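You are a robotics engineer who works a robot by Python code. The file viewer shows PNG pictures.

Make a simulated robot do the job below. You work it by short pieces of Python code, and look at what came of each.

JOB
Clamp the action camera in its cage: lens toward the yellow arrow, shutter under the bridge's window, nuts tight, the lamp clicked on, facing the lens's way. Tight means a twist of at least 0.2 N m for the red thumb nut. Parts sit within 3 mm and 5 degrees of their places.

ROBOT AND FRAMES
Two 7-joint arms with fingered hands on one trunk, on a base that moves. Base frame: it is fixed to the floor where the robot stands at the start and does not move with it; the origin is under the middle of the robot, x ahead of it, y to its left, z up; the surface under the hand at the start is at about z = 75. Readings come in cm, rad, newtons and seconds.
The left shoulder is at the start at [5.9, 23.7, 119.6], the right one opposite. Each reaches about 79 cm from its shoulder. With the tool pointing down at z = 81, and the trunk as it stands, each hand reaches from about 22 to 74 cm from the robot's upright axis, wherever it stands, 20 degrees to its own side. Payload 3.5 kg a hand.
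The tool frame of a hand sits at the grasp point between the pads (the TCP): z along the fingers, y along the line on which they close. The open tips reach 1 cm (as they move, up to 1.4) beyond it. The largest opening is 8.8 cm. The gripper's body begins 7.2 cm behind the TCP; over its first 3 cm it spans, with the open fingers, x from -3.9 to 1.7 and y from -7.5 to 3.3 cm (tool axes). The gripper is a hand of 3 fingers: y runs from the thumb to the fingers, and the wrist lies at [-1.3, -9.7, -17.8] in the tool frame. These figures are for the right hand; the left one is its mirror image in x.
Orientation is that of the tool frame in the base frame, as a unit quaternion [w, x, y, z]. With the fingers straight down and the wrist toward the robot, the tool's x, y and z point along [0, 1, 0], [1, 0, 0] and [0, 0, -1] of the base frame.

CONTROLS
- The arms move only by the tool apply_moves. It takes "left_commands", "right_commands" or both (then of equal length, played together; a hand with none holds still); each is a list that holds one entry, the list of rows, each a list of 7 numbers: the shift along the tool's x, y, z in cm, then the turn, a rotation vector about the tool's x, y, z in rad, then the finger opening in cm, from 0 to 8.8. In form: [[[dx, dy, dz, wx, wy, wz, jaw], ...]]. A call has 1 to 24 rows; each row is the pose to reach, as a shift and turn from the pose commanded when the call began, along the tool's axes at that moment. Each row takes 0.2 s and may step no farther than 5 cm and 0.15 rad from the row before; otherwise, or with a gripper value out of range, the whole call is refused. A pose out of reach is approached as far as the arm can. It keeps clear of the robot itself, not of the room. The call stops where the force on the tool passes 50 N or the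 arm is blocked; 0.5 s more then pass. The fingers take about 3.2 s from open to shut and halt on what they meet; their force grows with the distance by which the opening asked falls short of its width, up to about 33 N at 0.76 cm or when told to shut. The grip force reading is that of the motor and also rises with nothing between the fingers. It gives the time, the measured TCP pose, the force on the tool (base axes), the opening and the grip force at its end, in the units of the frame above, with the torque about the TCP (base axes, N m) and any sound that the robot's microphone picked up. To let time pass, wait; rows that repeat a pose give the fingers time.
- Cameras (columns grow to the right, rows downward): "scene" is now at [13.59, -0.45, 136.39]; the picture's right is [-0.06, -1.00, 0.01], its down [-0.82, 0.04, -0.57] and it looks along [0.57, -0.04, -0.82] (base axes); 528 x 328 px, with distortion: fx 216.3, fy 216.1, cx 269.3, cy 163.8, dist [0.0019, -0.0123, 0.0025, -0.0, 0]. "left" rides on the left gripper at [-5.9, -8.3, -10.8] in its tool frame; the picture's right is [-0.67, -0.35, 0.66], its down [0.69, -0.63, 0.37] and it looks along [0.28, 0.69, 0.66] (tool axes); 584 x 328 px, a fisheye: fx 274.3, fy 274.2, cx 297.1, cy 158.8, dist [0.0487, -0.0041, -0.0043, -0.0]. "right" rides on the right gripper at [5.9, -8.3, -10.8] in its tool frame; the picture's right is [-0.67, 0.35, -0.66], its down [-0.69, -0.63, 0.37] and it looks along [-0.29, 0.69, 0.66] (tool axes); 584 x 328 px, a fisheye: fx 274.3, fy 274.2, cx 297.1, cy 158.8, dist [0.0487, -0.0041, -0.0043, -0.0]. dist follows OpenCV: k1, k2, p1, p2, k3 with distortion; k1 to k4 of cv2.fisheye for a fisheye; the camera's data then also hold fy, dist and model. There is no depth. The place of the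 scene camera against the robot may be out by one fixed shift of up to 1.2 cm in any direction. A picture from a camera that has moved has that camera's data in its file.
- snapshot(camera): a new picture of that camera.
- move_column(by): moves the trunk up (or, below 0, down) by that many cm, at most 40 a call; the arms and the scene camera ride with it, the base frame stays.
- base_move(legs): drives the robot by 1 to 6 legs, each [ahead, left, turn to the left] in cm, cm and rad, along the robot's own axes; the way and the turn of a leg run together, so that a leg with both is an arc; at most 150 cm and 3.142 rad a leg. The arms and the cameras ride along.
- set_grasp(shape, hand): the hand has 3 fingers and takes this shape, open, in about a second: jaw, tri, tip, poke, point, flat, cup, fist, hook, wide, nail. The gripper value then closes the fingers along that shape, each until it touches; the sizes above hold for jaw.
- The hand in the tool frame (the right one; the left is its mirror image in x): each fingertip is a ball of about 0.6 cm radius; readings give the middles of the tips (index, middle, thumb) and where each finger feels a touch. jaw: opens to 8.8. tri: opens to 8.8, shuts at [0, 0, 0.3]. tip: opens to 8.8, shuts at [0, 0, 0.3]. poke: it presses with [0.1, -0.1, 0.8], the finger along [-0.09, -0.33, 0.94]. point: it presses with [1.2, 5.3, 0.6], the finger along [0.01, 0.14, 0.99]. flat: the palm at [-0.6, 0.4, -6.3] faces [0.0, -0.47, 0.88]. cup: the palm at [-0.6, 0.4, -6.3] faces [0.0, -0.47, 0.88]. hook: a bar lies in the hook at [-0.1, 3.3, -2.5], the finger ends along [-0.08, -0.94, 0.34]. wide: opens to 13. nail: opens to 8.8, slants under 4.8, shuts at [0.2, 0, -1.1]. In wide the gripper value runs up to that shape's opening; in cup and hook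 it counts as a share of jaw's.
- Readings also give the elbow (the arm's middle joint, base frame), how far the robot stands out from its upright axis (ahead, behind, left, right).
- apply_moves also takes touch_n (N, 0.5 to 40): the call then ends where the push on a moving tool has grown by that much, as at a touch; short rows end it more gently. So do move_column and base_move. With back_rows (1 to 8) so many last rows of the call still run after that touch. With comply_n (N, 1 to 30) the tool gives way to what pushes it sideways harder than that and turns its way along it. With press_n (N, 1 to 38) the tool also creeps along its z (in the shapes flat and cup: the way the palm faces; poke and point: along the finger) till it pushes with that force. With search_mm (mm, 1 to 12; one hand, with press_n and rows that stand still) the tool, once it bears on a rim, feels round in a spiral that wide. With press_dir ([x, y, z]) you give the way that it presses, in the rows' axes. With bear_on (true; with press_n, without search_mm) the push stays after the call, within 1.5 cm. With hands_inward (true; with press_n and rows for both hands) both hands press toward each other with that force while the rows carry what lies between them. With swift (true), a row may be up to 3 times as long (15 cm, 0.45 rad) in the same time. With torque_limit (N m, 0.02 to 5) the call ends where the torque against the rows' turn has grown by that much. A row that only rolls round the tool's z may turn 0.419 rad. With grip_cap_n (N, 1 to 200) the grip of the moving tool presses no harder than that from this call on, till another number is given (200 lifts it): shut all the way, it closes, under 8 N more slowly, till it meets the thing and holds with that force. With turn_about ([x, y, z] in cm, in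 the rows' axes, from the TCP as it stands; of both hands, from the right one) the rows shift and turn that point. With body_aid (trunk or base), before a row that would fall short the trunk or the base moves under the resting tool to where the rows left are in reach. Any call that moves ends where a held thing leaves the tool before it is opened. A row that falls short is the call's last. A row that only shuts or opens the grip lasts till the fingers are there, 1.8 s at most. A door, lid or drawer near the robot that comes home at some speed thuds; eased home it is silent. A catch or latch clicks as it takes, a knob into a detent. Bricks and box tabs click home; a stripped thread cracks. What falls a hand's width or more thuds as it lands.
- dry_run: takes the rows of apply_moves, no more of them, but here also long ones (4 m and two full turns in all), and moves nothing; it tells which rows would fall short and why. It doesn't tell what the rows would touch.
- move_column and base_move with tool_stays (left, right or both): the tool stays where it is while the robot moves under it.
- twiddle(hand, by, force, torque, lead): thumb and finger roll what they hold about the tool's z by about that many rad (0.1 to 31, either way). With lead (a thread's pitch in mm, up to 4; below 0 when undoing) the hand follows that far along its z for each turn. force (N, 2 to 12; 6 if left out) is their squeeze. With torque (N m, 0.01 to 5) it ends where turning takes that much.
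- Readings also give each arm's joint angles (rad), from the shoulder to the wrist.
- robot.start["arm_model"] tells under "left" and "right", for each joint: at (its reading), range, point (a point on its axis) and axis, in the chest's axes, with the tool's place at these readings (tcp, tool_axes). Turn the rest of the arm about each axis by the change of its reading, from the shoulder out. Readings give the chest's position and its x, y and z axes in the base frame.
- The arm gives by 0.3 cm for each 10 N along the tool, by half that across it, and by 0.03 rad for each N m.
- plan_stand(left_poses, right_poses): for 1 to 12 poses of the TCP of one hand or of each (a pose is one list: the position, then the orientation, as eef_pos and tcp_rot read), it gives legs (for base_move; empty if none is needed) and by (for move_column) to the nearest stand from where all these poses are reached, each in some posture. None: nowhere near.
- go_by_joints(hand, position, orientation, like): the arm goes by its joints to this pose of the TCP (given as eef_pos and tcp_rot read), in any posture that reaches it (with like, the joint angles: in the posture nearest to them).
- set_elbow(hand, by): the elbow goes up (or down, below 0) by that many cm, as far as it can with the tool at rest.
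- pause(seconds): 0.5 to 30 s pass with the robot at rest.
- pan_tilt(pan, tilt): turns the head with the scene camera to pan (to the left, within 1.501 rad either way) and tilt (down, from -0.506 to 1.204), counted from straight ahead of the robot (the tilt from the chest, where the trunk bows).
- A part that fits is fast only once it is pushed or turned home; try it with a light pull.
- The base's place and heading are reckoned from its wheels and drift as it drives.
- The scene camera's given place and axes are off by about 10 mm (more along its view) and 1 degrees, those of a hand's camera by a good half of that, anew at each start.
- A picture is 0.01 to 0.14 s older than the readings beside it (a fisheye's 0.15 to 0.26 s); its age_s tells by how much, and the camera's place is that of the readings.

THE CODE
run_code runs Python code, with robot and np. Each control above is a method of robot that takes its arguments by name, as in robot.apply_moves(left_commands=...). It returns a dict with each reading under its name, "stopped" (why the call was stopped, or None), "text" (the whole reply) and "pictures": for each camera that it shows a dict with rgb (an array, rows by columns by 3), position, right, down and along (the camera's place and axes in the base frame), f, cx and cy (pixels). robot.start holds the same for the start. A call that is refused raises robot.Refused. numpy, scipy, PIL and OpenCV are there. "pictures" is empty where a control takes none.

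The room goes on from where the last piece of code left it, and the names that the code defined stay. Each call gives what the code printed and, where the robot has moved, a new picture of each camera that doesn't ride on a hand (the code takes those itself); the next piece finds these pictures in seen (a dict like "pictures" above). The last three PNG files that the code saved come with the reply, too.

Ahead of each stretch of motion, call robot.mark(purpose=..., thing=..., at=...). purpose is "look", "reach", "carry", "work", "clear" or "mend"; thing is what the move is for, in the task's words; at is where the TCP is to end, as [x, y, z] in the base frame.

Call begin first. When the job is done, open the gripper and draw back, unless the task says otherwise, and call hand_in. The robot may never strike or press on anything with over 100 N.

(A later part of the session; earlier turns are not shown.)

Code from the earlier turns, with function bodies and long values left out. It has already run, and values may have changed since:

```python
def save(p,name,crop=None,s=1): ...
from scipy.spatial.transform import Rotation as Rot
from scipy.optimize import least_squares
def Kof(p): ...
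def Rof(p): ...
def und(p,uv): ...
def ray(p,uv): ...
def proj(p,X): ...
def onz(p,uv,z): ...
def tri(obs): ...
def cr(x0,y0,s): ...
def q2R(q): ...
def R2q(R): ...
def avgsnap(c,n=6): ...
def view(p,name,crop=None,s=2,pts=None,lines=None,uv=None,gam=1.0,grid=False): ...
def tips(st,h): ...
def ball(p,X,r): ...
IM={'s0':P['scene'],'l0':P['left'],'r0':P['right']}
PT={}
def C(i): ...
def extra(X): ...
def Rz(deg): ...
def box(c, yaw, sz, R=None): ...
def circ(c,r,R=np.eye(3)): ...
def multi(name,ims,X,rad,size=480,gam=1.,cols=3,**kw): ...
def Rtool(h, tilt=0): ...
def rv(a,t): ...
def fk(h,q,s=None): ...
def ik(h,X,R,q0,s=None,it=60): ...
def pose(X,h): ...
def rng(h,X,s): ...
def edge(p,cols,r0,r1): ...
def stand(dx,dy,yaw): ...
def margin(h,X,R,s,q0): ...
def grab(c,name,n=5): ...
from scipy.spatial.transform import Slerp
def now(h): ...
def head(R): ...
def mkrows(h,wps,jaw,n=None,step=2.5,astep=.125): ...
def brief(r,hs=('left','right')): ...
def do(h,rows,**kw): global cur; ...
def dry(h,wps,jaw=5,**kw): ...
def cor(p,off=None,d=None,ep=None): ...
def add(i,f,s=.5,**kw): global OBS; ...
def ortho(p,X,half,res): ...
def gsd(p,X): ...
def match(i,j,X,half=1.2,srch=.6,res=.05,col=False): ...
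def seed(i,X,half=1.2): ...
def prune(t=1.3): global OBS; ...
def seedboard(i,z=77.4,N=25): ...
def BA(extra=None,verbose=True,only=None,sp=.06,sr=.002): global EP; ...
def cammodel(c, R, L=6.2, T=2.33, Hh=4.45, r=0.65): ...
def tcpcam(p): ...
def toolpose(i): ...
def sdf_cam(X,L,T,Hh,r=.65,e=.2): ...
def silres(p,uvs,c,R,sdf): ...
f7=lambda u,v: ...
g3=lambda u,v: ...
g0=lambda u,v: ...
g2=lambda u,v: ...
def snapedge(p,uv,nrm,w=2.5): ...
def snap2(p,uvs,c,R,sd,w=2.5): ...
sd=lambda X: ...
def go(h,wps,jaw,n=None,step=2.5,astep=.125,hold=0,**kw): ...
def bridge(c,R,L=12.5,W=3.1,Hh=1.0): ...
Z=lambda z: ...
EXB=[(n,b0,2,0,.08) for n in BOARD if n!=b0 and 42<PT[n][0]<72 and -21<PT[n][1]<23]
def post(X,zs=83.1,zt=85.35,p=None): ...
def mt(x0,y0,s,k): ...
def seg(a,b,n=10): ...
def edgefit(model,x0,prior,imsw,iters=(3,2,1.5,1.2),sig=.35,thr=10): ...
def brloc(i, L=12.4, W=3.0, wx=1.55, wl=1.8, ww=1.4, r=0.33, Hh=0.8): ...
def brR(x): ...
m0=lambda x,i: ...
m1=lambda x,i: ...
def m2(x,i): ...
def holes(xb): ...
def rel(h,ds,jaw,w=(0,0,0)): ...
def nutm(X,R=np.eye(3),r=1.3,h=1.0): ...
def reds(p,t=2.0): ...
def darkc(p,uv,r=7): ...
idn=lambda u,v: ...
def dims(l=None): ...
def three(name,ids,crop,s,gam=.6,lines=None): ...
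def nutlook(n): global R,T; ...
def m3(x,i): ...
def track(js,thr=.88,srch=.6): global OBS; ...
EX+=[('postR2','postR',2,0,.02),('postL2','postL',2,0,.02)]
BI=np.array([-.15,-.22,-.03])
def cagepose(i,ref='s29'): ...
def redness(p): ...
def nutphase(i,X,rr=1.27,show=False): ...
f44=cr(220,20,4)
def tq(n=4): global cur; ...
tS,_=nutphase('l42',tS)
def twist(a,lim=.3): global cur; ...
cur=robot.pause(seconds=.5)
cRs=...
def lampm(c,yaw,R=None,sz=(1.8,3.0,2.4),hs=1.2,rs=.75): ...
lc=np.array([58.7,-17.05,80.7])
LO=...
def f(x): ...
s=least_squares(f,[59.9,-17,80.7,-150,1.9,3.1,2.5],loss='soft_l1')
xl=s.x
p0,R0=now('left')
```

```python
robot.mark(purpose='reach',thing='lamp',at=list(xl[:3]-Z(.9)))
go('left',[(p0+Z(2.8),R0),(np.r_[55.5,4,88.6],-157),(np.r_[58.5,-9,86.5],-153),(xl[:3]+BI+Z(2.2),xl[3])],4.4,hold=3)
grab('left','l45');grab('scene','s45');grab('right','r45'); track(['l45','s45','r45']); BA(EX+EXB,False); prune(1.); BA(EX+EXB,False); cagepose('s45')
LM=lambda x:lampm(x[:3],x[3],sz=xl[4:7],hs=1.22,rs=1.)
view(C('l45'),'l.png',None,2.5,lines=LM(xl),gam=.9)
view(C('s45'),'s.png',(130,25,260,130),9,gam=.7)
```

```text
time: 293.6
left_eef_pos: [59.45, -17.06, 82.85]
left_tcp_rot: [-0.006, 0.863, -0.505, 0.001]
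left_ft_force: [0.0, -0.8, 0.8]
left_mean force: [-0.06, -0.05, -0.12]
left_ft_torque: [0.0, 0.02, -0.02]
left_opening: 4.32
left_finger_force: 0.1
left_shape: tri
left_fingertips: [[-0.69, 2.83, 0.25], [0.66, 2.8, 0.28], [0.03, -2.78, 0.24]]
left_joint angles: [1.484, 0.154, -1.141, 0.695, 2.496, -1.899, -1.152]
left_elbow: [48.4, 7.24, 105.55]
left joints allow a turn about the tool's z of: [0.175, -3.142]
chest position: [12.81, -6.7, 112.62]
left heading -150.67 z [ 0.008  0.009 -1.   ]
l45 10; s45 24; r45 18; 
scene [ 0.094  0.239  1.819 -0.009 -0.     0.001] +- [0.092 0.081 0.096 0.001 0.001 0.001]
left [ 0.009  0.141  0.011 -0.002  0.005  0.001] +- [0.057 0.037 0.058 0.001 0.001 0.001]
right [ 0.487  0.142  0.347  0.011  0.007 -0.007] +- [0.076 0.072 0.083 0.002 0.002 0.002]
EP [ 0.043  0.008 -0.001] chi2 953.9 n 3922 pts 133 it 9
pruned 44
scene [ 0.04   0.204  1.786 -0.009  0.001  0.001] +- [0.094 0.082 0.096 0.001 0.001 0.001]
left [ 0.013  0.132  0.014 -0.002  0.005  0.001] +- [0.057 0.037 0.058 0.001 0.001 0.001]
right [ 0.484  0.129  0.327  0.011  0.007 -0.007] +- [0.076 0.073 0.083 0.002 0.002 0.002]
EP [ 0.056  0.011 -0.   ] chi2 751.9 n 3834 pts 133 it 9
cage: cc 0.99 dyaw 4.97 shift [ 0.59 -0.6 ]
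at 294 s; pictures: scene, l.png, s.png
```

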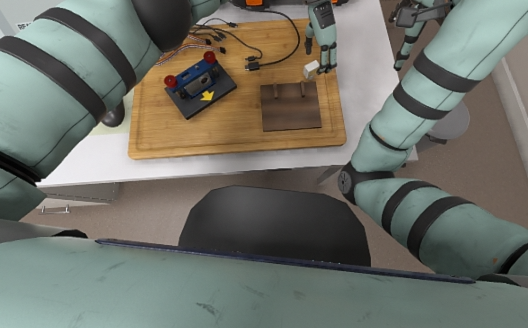

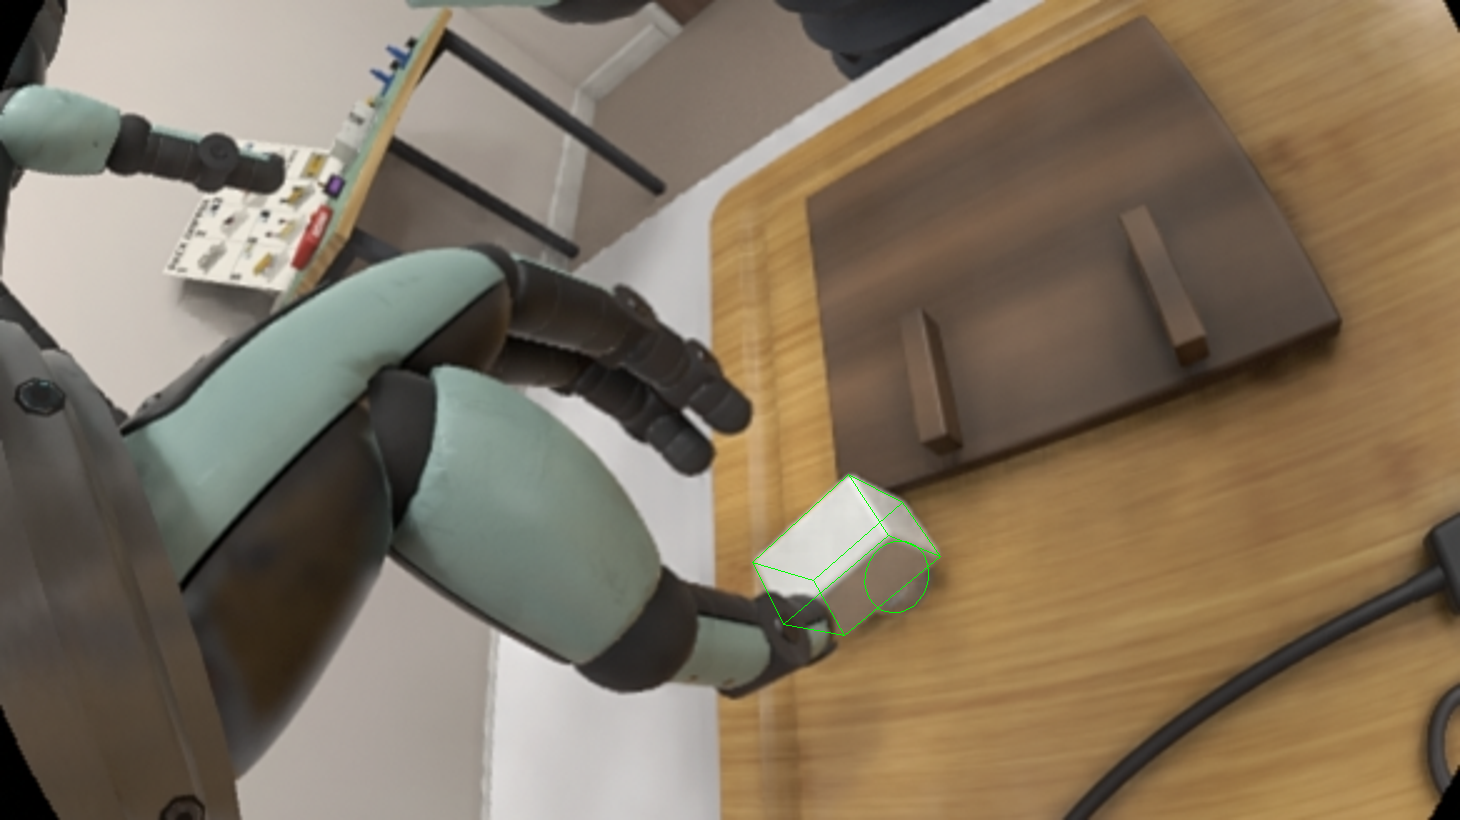

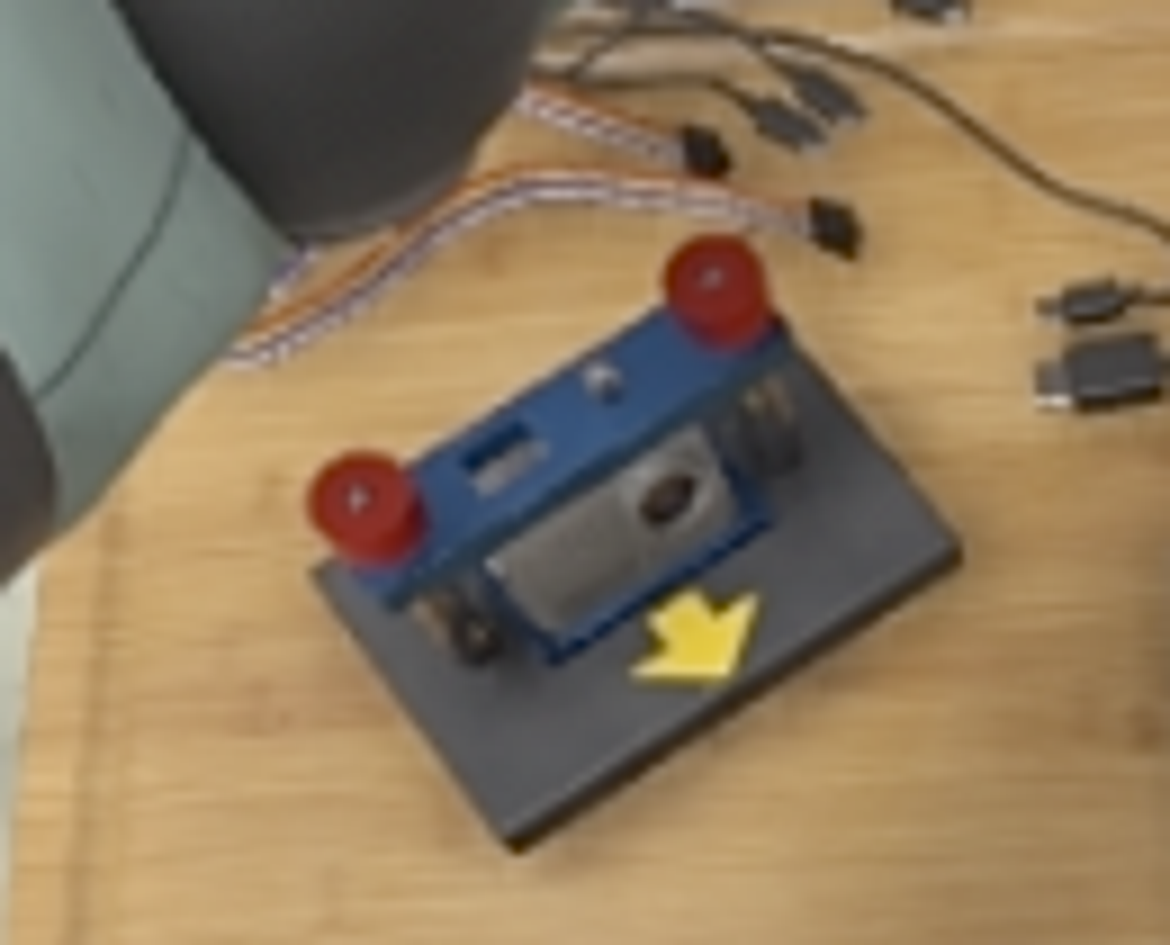

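```python
T,R=toolpose('l45'); p0,R0=now('left'); print(T,p0-T)
g=xl[:3]-Z(.9)+(p0-T)-Rtool(xl[3])@[.02,.1,0]
Rg=Slerp([0,1],Rot.from_matrix([R0,Rtool(xl[3])]))(.6).as_matrix()
go('left',[(g+Z(1.5),Rg),(g,Rg)],4.3,step=1.,touch_n=4)
if not cur['stopped']: do('left',[[0,0,0,0,0,0,0.]]*2,grip_cap_n=18)
grab('left','l46');grab('scene','s46');grab('right','r46'); track(['l46','s46','r46']); BA(EX+EXB,False)
multi('a.png',['l46','r46','s46'],xl[:3]-Z(1.8),3.5,gam=.9,lines=LM(xl))
```

```text
[ 59.596 -17.033  82.808] [-0.146 -0.027  0.042]
time: 295.2
left_eef_pos: [59.71, -16.73, 79.99]
left_tcp_rot: [-0.001, 0.865, -0.502, 0.002]
left_ft_force: [-0.1, -0.3, -0.4]
left_ft_torque: [-0.04, -0.01, 0.0]
left_opening: 4.31
left_finger_force: 0.1
left_shape: tri
left_fingertips: [[-0.7, 2.72, 0.34], [0.64, 2.65, 0.28], [0.03, -2.78, 0.24]]
left_joint angles: [1.449, 0.108, -1.133, 0.59, 2.454, -1.881, -1.243]
left_elbow: [47.76, 6.12, 103.91]
left joints allow a turn about the tool's z of: [0.0, -3.316]
chest position: [12.81, -6.72, 112.62]
left heading -150.26 z [ 0.004 -0.    -1.   ]
time: 297.3
left_eef_pos: [59.72, -16.72, 80.01]
left_tcp_rot: [-0.001, 0.865, -0.502, 0.002]
left_ft_force: [-0.4, -0.3, -0.2]
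left_mean force: [-0.13, 0.08, 0.2]
left_ft_torque: [-0.02, 0.01, 0.01]
left_opening: 1.38
left_finger_force: 17.9
left_shape: tri
left_fingertips: [[-0.71, 1.19, 0.35], [0.66, 1.11, 0.38], [0.02, -1.48, 0.14]]
left_touch: [[-0.64, 0.86, 0.34], [0.57, 0.85, 0.31], [0.0, -1.21, 0.29]]
left_joint angles: [1.449, 0.11, -1.133, 0.592, 2.454, -1.88, -1.243]
left_elbow: [47.83, 6.28, 103.87]
left joints allow a turn about the tool's z of: [0.0, -3.316]
chest position: [12.81, -6.71, 112.62]
left heading -150.26 z [ 0.004 -0.    -1.   ]
l46 7; s46 21; r46 22; 
scene [ 0.05   0.235  1.762 -0.009  0.001  0.001] +- [0.091 0.081 0.095 0.001 0.001 0.001]
left [ 0.011  0.136 -0.001 -0.002  0.006  0.001] +- [0.056 0.036 0.057 0.001 0.001 0.001]
right [ 0.476  0.135  0.293  0.01   0.008 -0.007] +- [0.074 0.071 0.08  0.002 0.002 0.002]
EP [ 0.056 -0.002 -0.   ] chi2 811.7 n 3934 pts 133 it 8
l46 (245, 151) 3.871
r46 (83, 92) 7.2727
s46 (297, 57) 18.4615
at 297 s; pictures: scene, a.png
```

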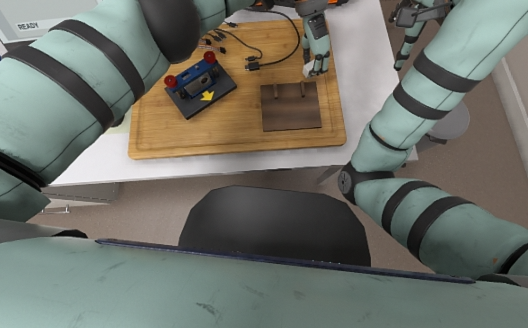

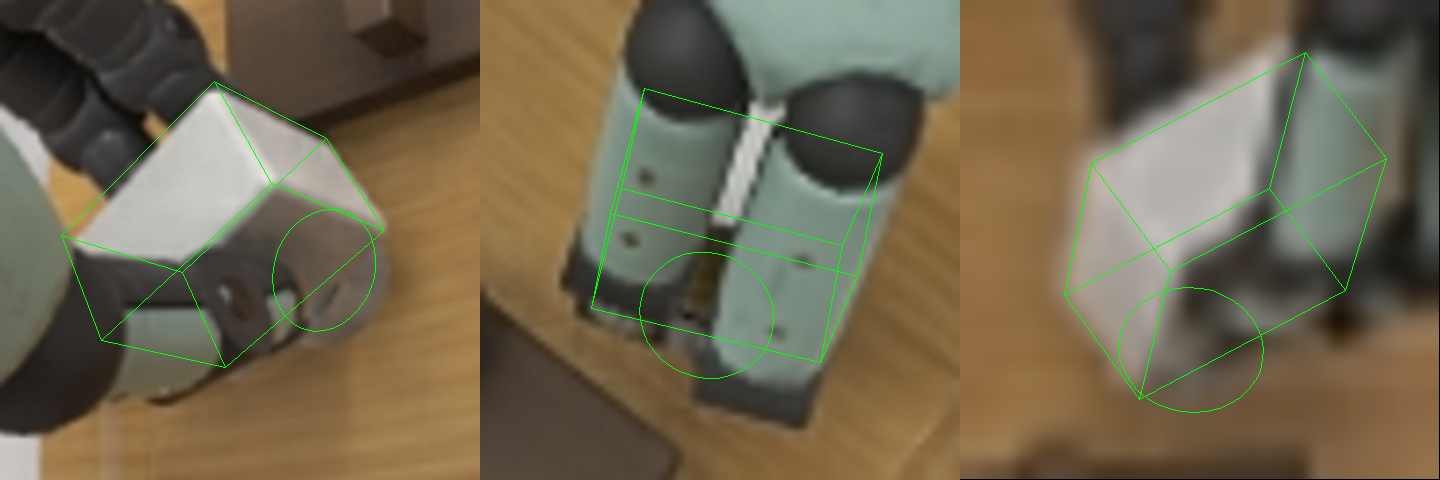

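```python
f9=cr(130,25,9); sR=onz(C('s45'),f9(711,276),85.45); sL=onz(C('s45'),f9(358,499),85.45); print(sR,sL,np.linalg.norm(sR-sL))
a2=(sL-sR)/np.linalg.norm(sL-sR); hf=np.degrees(np.arctan2(a2[1],a2[0]))+90-360; pin=(sL+sR)/2-1.5*a2; pin[2]=85.0; print(pin,hf)
robot.mark(purpose='carry',thing='lamp',at=list(pin+Z(2.05)))
p0,R0=now('left')
go('left',[(p0+[-.2,.3,3],R0),([58.6,-8,89],-148),([57.6,2,90.8],-145),(pin+BI+Z(4.6),hf),(pin+BI+Z(3.8),hf)],0.,hold=3)
grab('left','l47');grab('scene','s47'); track(['l47','s47']); BA(EX+EXB,False)
T46,R46=toolpose('l46');T,R=toolpose('l47'); c47=T+R@R46.T@(xl[:3]-T46); Rl=R@R46.T@Rz(xl[3]); y47=np.degrees(np.arctan2(Rl[1,0],Rl[0,0])); print(c47,y47)
view(C('l47'),'l.png',(240,100,460,300),5.5,lines=LM(np.r_[c47,y47])+[circ(pin,.3)],gam=.7)
view(C('s47'),'s.png',(155,25,235,105),12,lines=LM(np.r_[c47,y47])+[circ(pin,.3)],gam=.7)
```

```text
[59.225  6.762 85.45 ] [53.126 14.774 85.45 ] 10.069365169367968
[57.084  9.574 85.   ] -142.72269468146305
time: 301.7
left_eef_pos: [57.11, 9.39, 88.8]
left_tcp_rot: [0.0, 0.896, -0.445, -0.001]
left_ft_force: [-0.6, 0.4, 0.1]
left_mean force: [-0.01, 0.01, -0.14]
left_ft_torque: [0.0, 0.0, 0.03]
left_opening: 1.38
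left_finger_force: 17.8
left_shape: tri
left_fingertips: [[-0.71, 1.19, 0.35], [0.64, 1.12, 0.36], [-0.12, -1.46, 0.09]]
left_touch: [[-0.73, 0.91, 0.3], [0.6, 0.81, 0.29], [-0.08, -1.11, 0.2]]
left_joint angles: [1.21, 1.056, -1.016, 1.602, 2.679, -1.923, -1.005]
left_elbow: [44.58, 33.9, 108.1]
left joints allow a turn about the tool's z of: [0.524, -3.142]
chest position: [12.81, -6.63, 112.61]
left heading -142.82 z [-0.002  0.001 -1.   ]
l47 8; s47 28; 
scene [ 0.04   0.233  1.765 -0.009  0.001  0.001] +- [0.091 0.08  0.095 0.001 0.001 0.001]
left [ 0.009  0.135 -0.    -0.002  0.006  0.001] +- [0.056 0.036 0.057 0.001 0.001 0.001]
right [ 0.478  0.131  0.291  0.01   0.008 -0.007] +- [0.074 0.071 0.08  0.002 0.002 0.002]
EP [ 0.058 -0.003 -0.   ] chi2 827.8 n 3994 pts 133 it 9
[57.287  9.413 89.748] -142.5026775803313
at 302 s; pictures: scene, l.png, s.png
```

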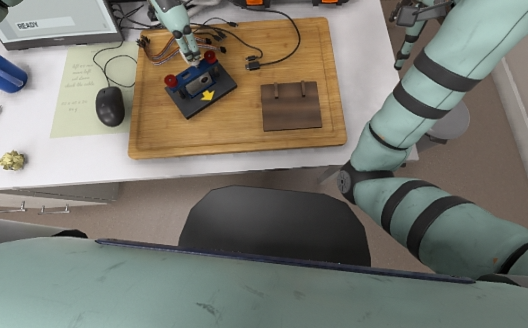

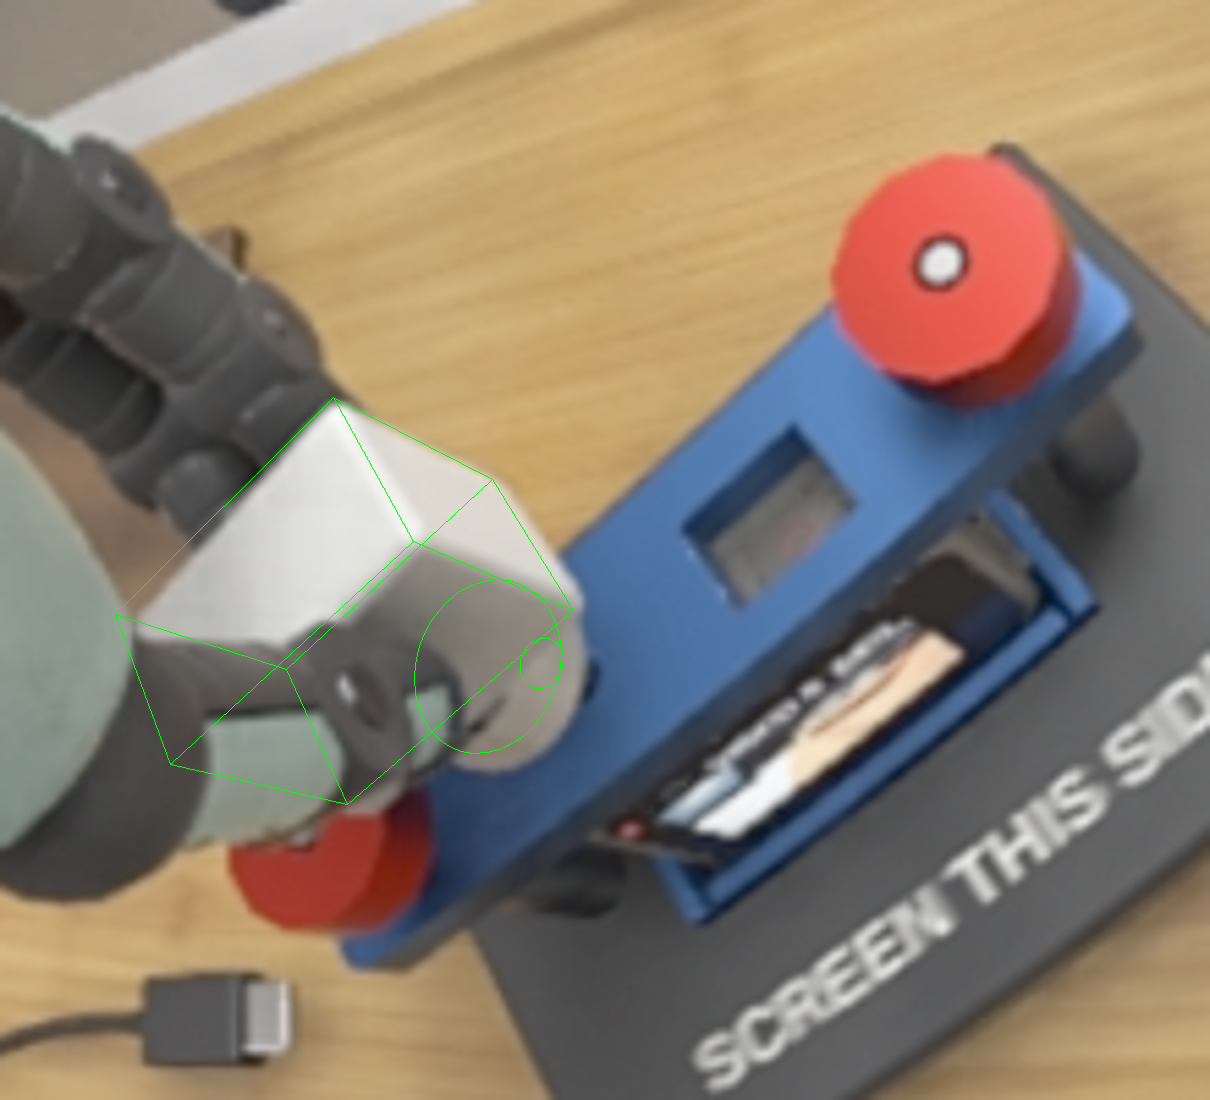

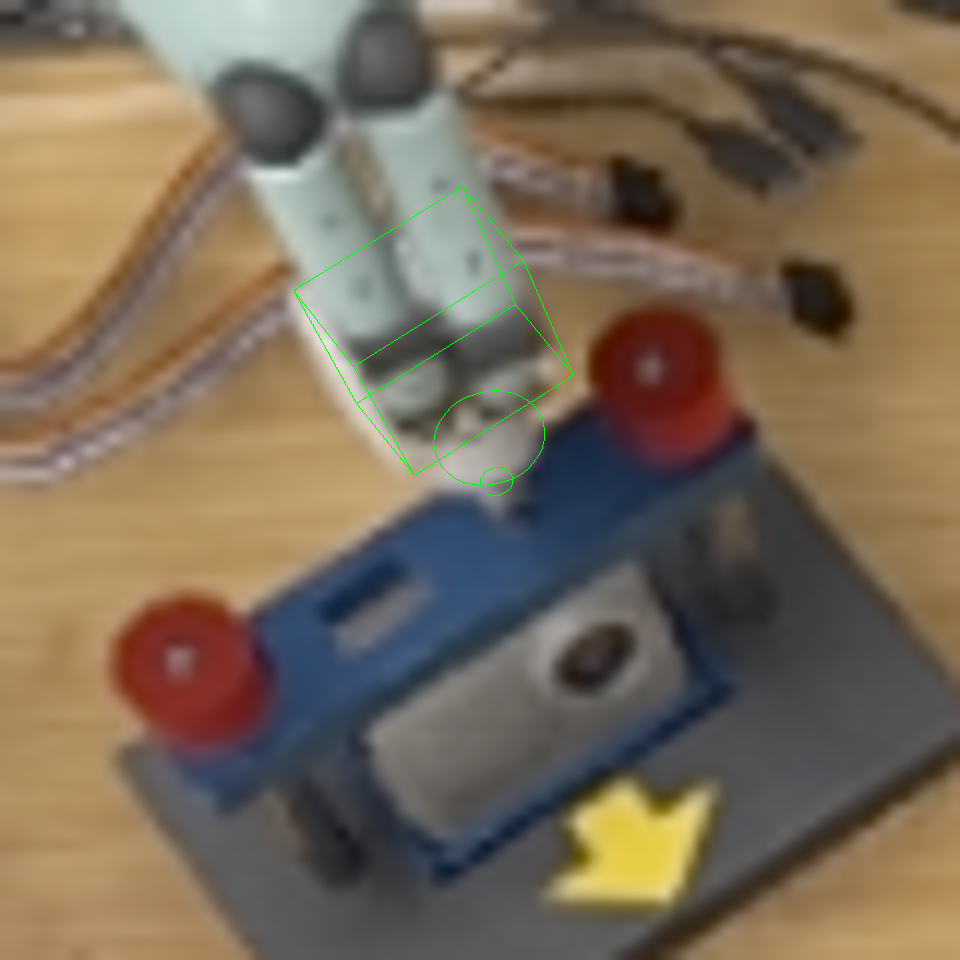

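```python
def arc(c,R,r,a0,a1,n=12):
    t=np.radians(np.linspace(a0,a1,n)); return c+np.c_[r*np.cos(t),r*np.sin(t),0*t]@R.T
def lampedges(x,i,dm,held=False):
    D,W,Hh,HT,rs=dm; R=brR(x); c=x[:3]; v=R.T@(C(i)['position']-c); sx,sy=np.sign(v[:2]); a,b=D/2,W/2; e=.25; az=np.degrees(np.arctan2(v[1],v[0]))
    L=[seg([-sx*a,-b+e,0],[-sx*a,b-e,0],8),seg([sx*a,-b+e,0],[sx*a,b-e,0],8),seg([-a+e,sy*b,0],[a-e,sy*b,0],5),seg([-a+e,-sy*b,0],[a-e,-sy*b,0],5),seg([-sx*a,sy*b,-e],[-sx*a,sy*b,-Hh+e],7),seg([sx*a,-sy*b,-e],[sx*a,-sy*b,-Hh+e],7),seg([-a+e,sy*b,-Hh],[a-e,sy*b,-Hh],5)]
    if held or i=='l45':
        L=[seg([-sx*a,-sy*(b-.5),0],[-sx*a,sy*(b-e),0],8),seg([sx*a,0,0],[sx*a,sy*(b-e),0],5),L[2],L[4],L[6],seg([sx*a,sy*b,-e],[sx*a,sy*b,-Hh+e],7)]
    L=[l@R.T+c for l in L]
    if i!='l45': L.append(arc(c-R[:,2]*HT,R,rs,az-(55 if not held else 35),az+60,14))
    return L
Cc={i:C(i) for i in ['l4','l5','l27','l11','r18','l45']}
xs,e=edgefit(lambda x,i:lampedges(x,i,x[6:]),np.r_[xl[:4],0,0,xl[4:7],3.87,1.05],[.1,.1,.1,2,.002,.002,.1,.1,.1,.05,.1],Cc,iters=(2,1.5,1.2))
dm=xs[6:]; multi('a.png',list(Cc),xl[:3]-Z(1.8),3.2,gam=.8,lines=lampm(xs[:3],xs[3],sz=dm[:3],hs=dm[3]-dm[2],rs=dm[4]))
def mh(x,i):
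    if i[0]=='l': return lampedges(x,i,dm,True)
    R=brR(x); return [arc(x[:3]-R[:,2]*dm[3],R,dm[4],-40,70,6),x[:3]+seg([dm[0]/2,-dm[1]/2,-.4],[dm[0]/2,-dm[1]/2,-2.3],4)@R.T]
xh,e=edgefit(mh,np.r_[c47+[.03,.08,0],y47,0,0],[.2,.2,.08,2,.05,.05],{i:C(i) for i in ['l47','s47']},iters=(4,3,2,1.5,1.2))
foot=xh[:3]-brR(xh)[:,2]*dm[3]; print('foot',foot,'axis',brR(xh)[:,2])
def m4(x,i):
    L,W,Hh=12.4,2.8,.86; cs=brloc('l',12.4,2.8,1.567,1.857,1.605)[:4]+[seg([-.5,W/2,0],[3.2,W/2,0],10),seg([-5,-W/2,0],[5.7,-W/2,0],20)]
    return [c@brR(x).T+x[:3] for c in cs]
xb,e2=edgefit(m4,np.r_[(sL+sR)[:2]/2,84.13,hf+270,0,0],[.2,.2,.03,2,.002,.002],{'l47':C('l47')},iters=(3,2,1.5,1.2))
xb41,_=edgefit(m4,np.r_[56.19,11.24,84.13,125.6,0,0],[.2,.2,.03,2,.002,.002],{'l41':C('l41')},iters=(3,2,1.5,1.2))
xb29,_=edgefit(m4,np.r_[55.65,11.16,84.13,121.7,0,0],[.2,.2,.03,2,.002,.002],{'l29':C('l29')},iters=(3,2,1.5,1.2))
pl=brR(xb29).T@(onz(C('l29'),f44(611,657),PT['pin'][2])-xb29[:3]); pl2=brR(xb41).T@(onz(C('l41'),f44(486,541),PT['pin'][2])-xb41[:3]); print(pl,pl2)
pin=xb[:3]+brR(xb)@((pl+pl2)/2); print('pin',pin); cL,_=nutphase('l47',sL+Z(.07))
view(C('l47'),'l.png',(240,100,460,300),5.5,lines=mh(xh,'l47')+m4(xb,'l47')+[circ(pin-Z(.88),.35)],uv=e['l47'],gam=.7)
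```

```text
fit [  59.899  -16.666   80.87  -151.031    0.002   -0.       1.932    3.337    2.575    3.779    1.099] 
  sd [0.004 0.005 0.005 0.202 0.002 0.002 0.008 0.009 0.015 0.017 0.014] rms 0.2588230119423919
l4 (289, 36) 8.8889
l5 (247, 2) 8.2759
l27 (156, 251) 8.2759
l11 (323, 76) 5.3333
r18 (86, 95) 8.0
l45 (291, 174) 4.7059
fit [  57.361    9.558   89.724 -138.905   -0.019    0.024] 
  sd [0.018 0.027 0.032 0.363 0.005 0.006] rms 0.3213775937092745
foot [57.382  9.672 85.946] axis [-0.005 -0.03   1.   ]
fit [ 56.178  10.727  84.267 127.193   0.002  -0.   ] 
  sd [0.021 0.031 0.068 0.115 0.003 0.002] rms 0.2870365253731207
fit [ 56.15   11.233  84.127 125.799  -0.001  -0.   ] 
  sd [0.018 0.009 0.024 0.12  0.002 0.002] rms 0.14112576699193155
fit [ 55.682  11.203  84.24  122.169   0.001  -0.   ] 
  sd [0.017 0.016 0.048 0.104 0.002 0.002] rms 0.22015207768656075
[-1.463  0.037  0.754] [-1.493  0.     0.867]
pin [57.058  9.539 85.077]
l47 centre [53.196 14.665 85.52 ] r 1.284 phase 25.6 amp 0.0124 n 140
at 302 s; pictures: a.png, l.png
```

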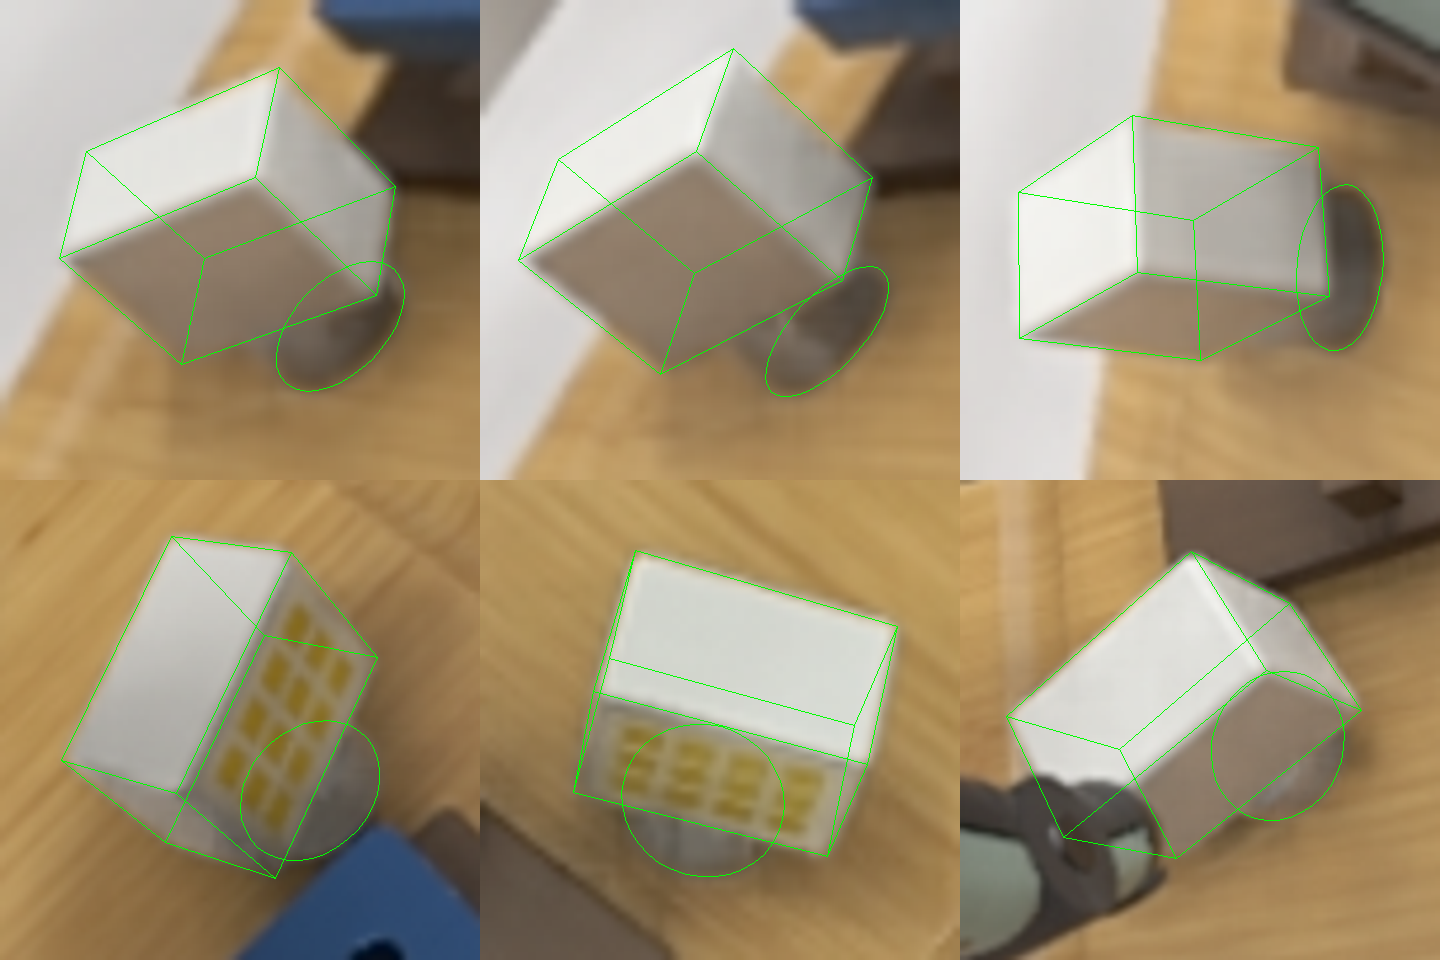

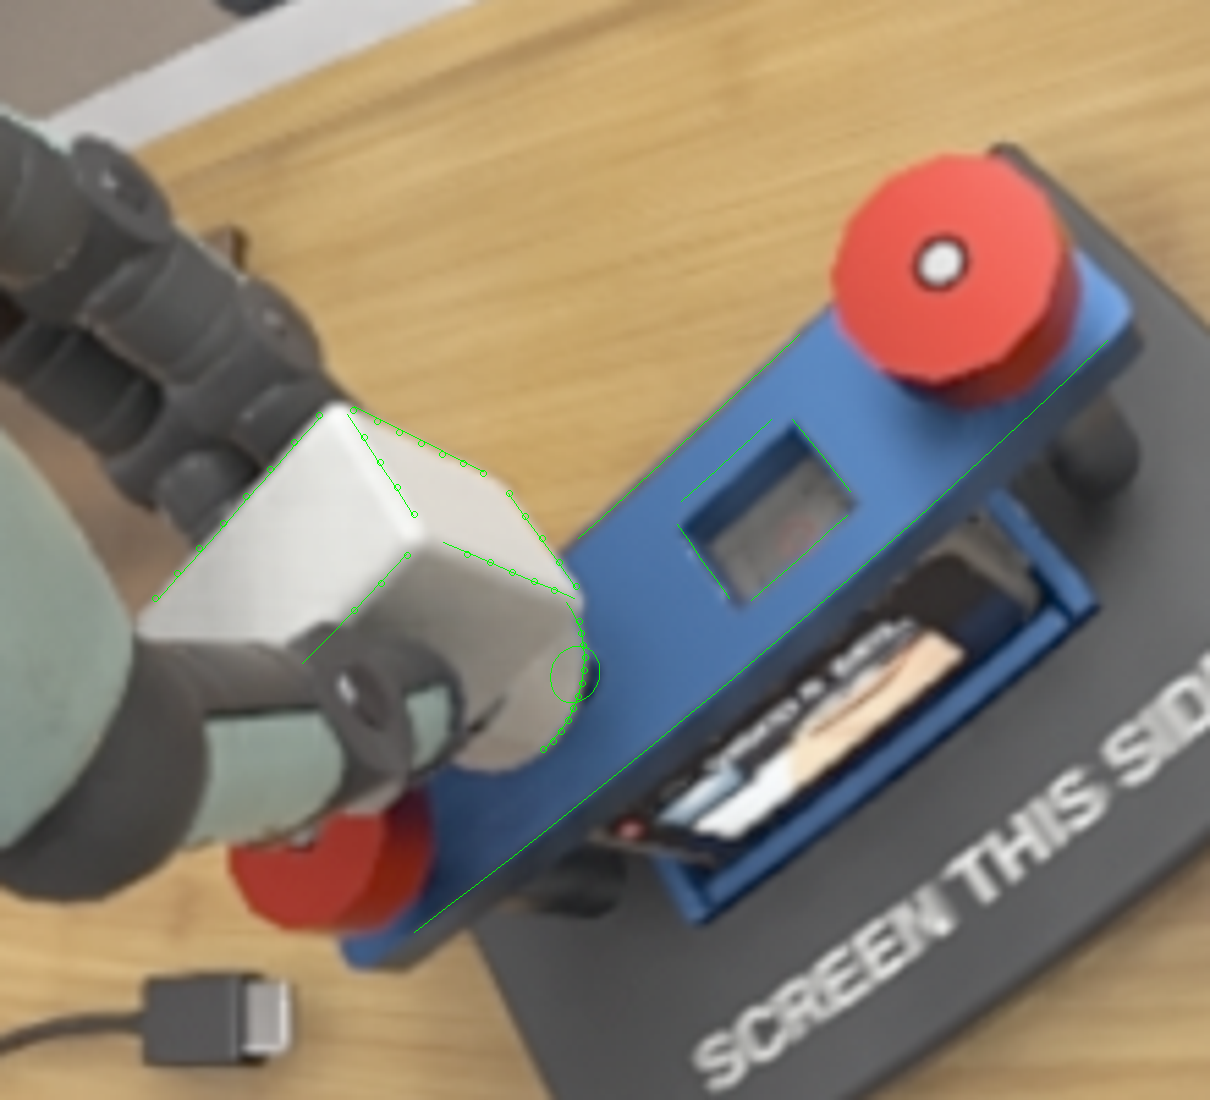

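```python
pin=np.array([57.07,9.55,85.02]); hf=-142.9
def lampmove(xh,i,ztop,k=.8):
    T,R=toolpose(i); Rl=brR(xh); foot=xh[:3]-Rl[:,2]*dm[3]; w=Rot.from_matrix(Rz(hf)@Rl.T).as_rotvec()*[k,k,.95]; Q=Rot.from_rotvec(w).as_matrix()
    return (np.r_[pin[:2],ztop]+Q@(T-foot))-T,w
d,w=lampmove(xh,'l47',85.3); print(d,w)
R0=now('left')[1]; do('left',[[*map(float,R0.T@d*f_),*map(float,R0.T@w*f_),0.] for f_ in (.4,.8,1,1,1,1)],touch_n=2.5)
grab('left','l48');grab('scene','s48'); track(['l48','s48']); BA(EX+EXB,False)
def lampfit(n,prev,xh):
    Ta,Ra=toolpose('l'+prev); Tb,Rb_=toolpose('l'+n); c=Tb+Rb_@Ra.T@(xh[:3]-Ta); Rl=Rb_@Ra.T@brR(xh); y=np.degrees(np.arctan2(Rl[1,0],Rl[0,0])); t=Rot.from_matrix(Rz(y).T@Rl).as_rotvec()
    x,e=edgefit(mh,np.r_[c,y,t[:2]],[.2,.2,.08,2,.05,.05],{i:C(i) for i in ['l'+n,'s'+n]},iters=(3,2,1.5,1.2))
    print('foot',x[:3]-brR(x)[:,2]*dm[3],'axis',brR(x)[:,2],'yaw',x[3])
    view(C('l'+n),'l.png',(240,100,460,300),5.5,lines=mh(x,'l'+n),gam=.7); view(C('s'+n),'s.png',(155,25,235,105),10,lines=mh(x,'s'+n),gam=.7); return x
xh=lampfit('48','47',xh)
xb,e2=edgefit(m4,np.r_[(sL+sR)[:2]/2,84.13,hf+270,0,0],[.2,.2,.03,2,.002,.002],{'l48':C('l48')},iters=(3,2,1.5,1.2)); print('pin',xb[:3]+brR(xb)@((pl+pl2)/2))
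```

```text
[-0.298 -0.041 -0.645] [-0.024  0.005 -0.066]
time: 303.2
left_eef_pos: [56.78, 9.41, 88.16]
left_tcp_rot: [0.014, 0.882, -0.471, 0.004]
left_ft_force: [0.5, 0.2, -0.1]
left_mean force: [0.0, -0.38, 0.08]
left_ft_torque: [-0.01, 0.03, -0.01]
left_opening: 1.37
left_finger_force: 18.0
left_shape: tri
left_fingertips: [[-0.66, 1.23, 0.25], [0.71, 1.09, 0.3], [-0.12, -1.46, 0.09]]
left_touch: [[-0.63, 0.88, 0.35], [0.62, 0.83, 0.27], [-0.06, -1.15, 0.21]]
left_joint angles: [1.19, 1.045, -1.011, 1.592, 2.693, -1.95, -1.061]
left_elbow: [44.5, 33.97, 107.37]
left joints allow a turn about the tool's z of: [2.967, -3.142]
chest position: [12.81, -6.63, 112.61]
left heading -146.22 z [-0.006 -0.028 -1.   ]
l48 7; s48 28; 
scene [ 0.027  0.23   1.768 -0.009  0.001  0.001] +- [0.091 0.08  0.095 0.001 0.001 0.001]
left [ 0.005  0.132 -0.004 -0.002  0.006  0.001] +- [0.056 0.036 0.057 0.001 0.001 0.001]
right [ 0.48   0.128  0.287  0.01   0.008 -0.007] +- [0.074 0.071 0.08  0.002 0.002 0.002]
EP [ 0.06  -0.004 -0.   ] chi2 839.8 n 4052 pts 133 it 8
fit [  57.06     9.558   89.095 -142.377    0.002   -0.003] 
  sd [0.018 0.025 0.029 0.357 0.004 0.005] rms 0.284153665664171
foot [57.056  9.547 85.316] axis [0.001 0.003 1.   ] yaw -142.37733980984513
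fit [ 56.139  10.698  84.127 127.151  -0.     -0.   ] 
  sd [0.011 0.014 0.026 0.112 0.002 0.002] rms 0.0907308634510319
pin [57.017  9.509 84.937]
at 303 s; pictures: scene, l.png, s.png
```

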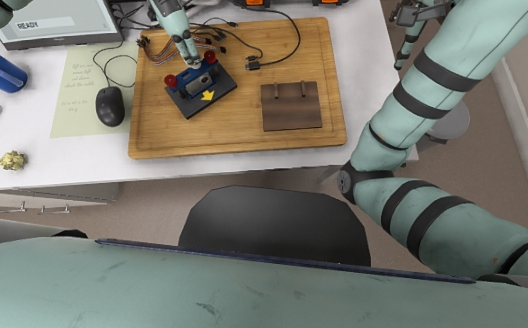

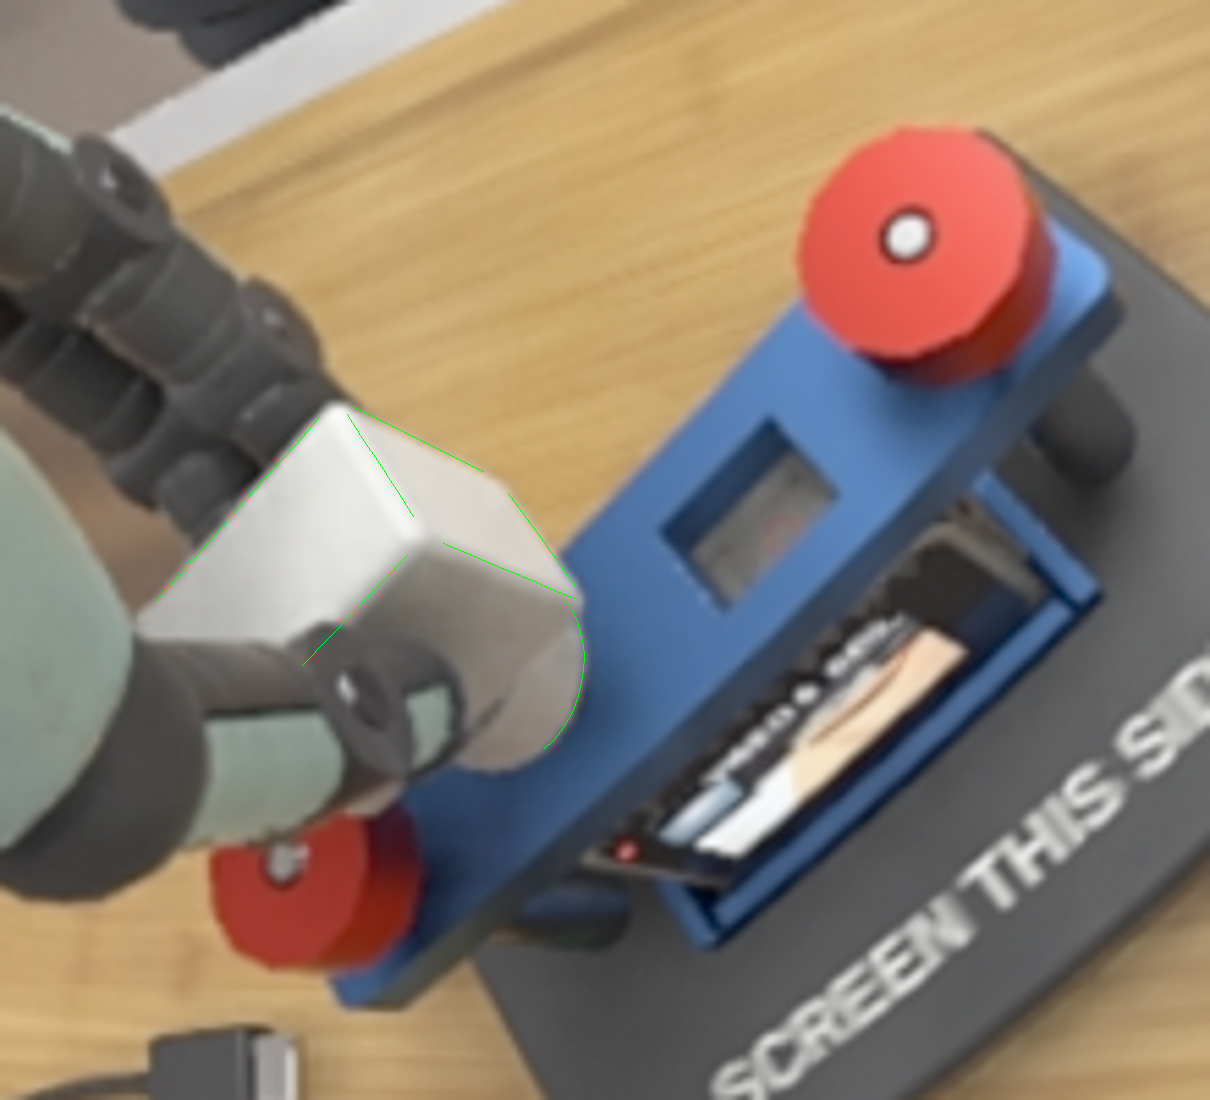

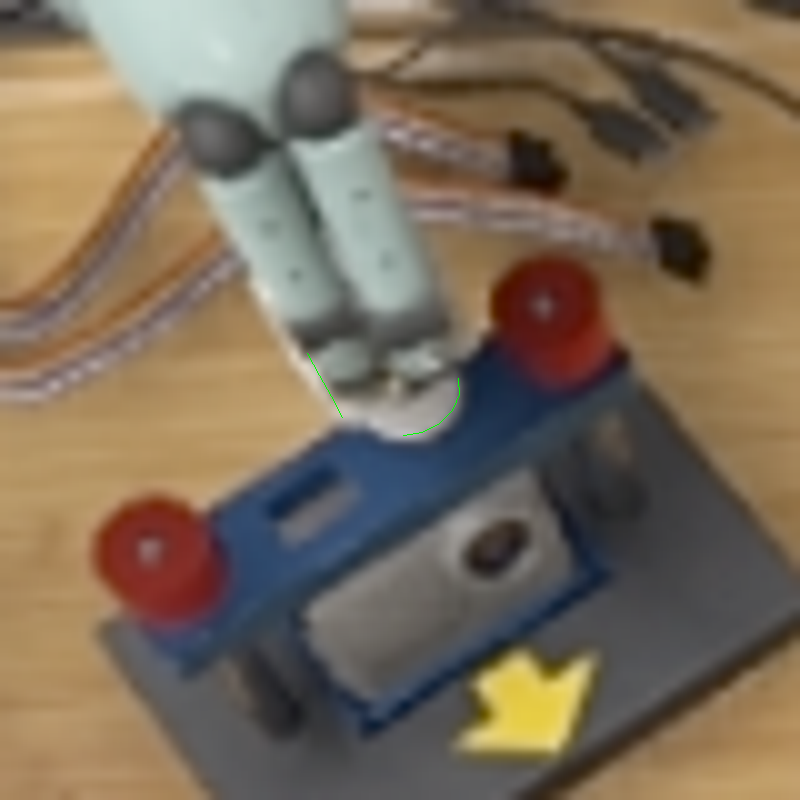

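```python
zs=[.1,.22,.34,.46,.58,.7,.82,.94,1.06,1.18,1.3]
do('left',rel('left',[[-.03,-.03,-z] for z in zs],0.,[0,0,-.006]),touch_n=3)
grab('left','l49');grab('scene','s49'); track(['l49','s49']); BA(EX+EXB,False); xh=lampfit('49','48',xh)
```

```text
time: 305.9
left_eef_pos: [56.82, 9.3, 87.18]
left_tcp_rot: [0.014, 0.88, -0.475, 0.003]
left_ft_force: [-0.4, 1.0, -1.2]
left_ft_torque: [-0.02, 0.03, 0.01]
left_opening: 1.28
left_finger_force: 18.5
left_shape: tri
left_fingertips: [[-0.66, 1.23, 0.25], [0.88, 1.13, 0.35], [0.01, -1.53, 0.2]]
left_touch: [[-0.76, 0.93, 0.27], [0.96, 0.72, 0.37], [0.12, -1.13, 0.2]]
left_joint angles: [1.171, 1.031, -1.011, 1.58, 2.674, -1.948, -1.082]
left_elbow: [44.5, 33.79, 107.17]
left joints allow a turn about the tool's z of: [2.967, -3.142]
chest position: [12.81, -6.59, 112.61]
heard: snap
stopped in row 11 (left hand): the force on the tool changed by as much as was asked; the commanded pose now lies on the row's line, as far along as the tool got
left heading -146.73 z [-0.008 -0.027 -1.   ]
l49 8; s49 27; 
scene [ 0.023  0.225  1.766 -0.009  0.001  0.001] +- [0.09  0.08  0.094 0.001 0.001 0.001]
left [-0.     0.127 -0.008 -0.002  0.006  0.001] +- [0.056 0.036 0.057 0.001 0.001 0.001]
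right [ 0.484  0.124  0.284  0.01   0.008 -0.007] +- [0.074 0.071 0.08  0.002 0.002 0.002]
EP [ 0.063 -0.005 -0.   ] chi2 853.8 n 4110 pts 133 it 8
fit [  57.082    9.539   87.97  -141.954   -0.001   -0.003] 
  sd [0.019 0.027 0.031 0.345 0.004 0.006] rms 0.2790827495867537
foot [57.07   9.533 84.191] axis [0.003 0.002 1.   ] yaw -141.95376111534102
at 306 s; pictures: scene, l.png, s.png
```

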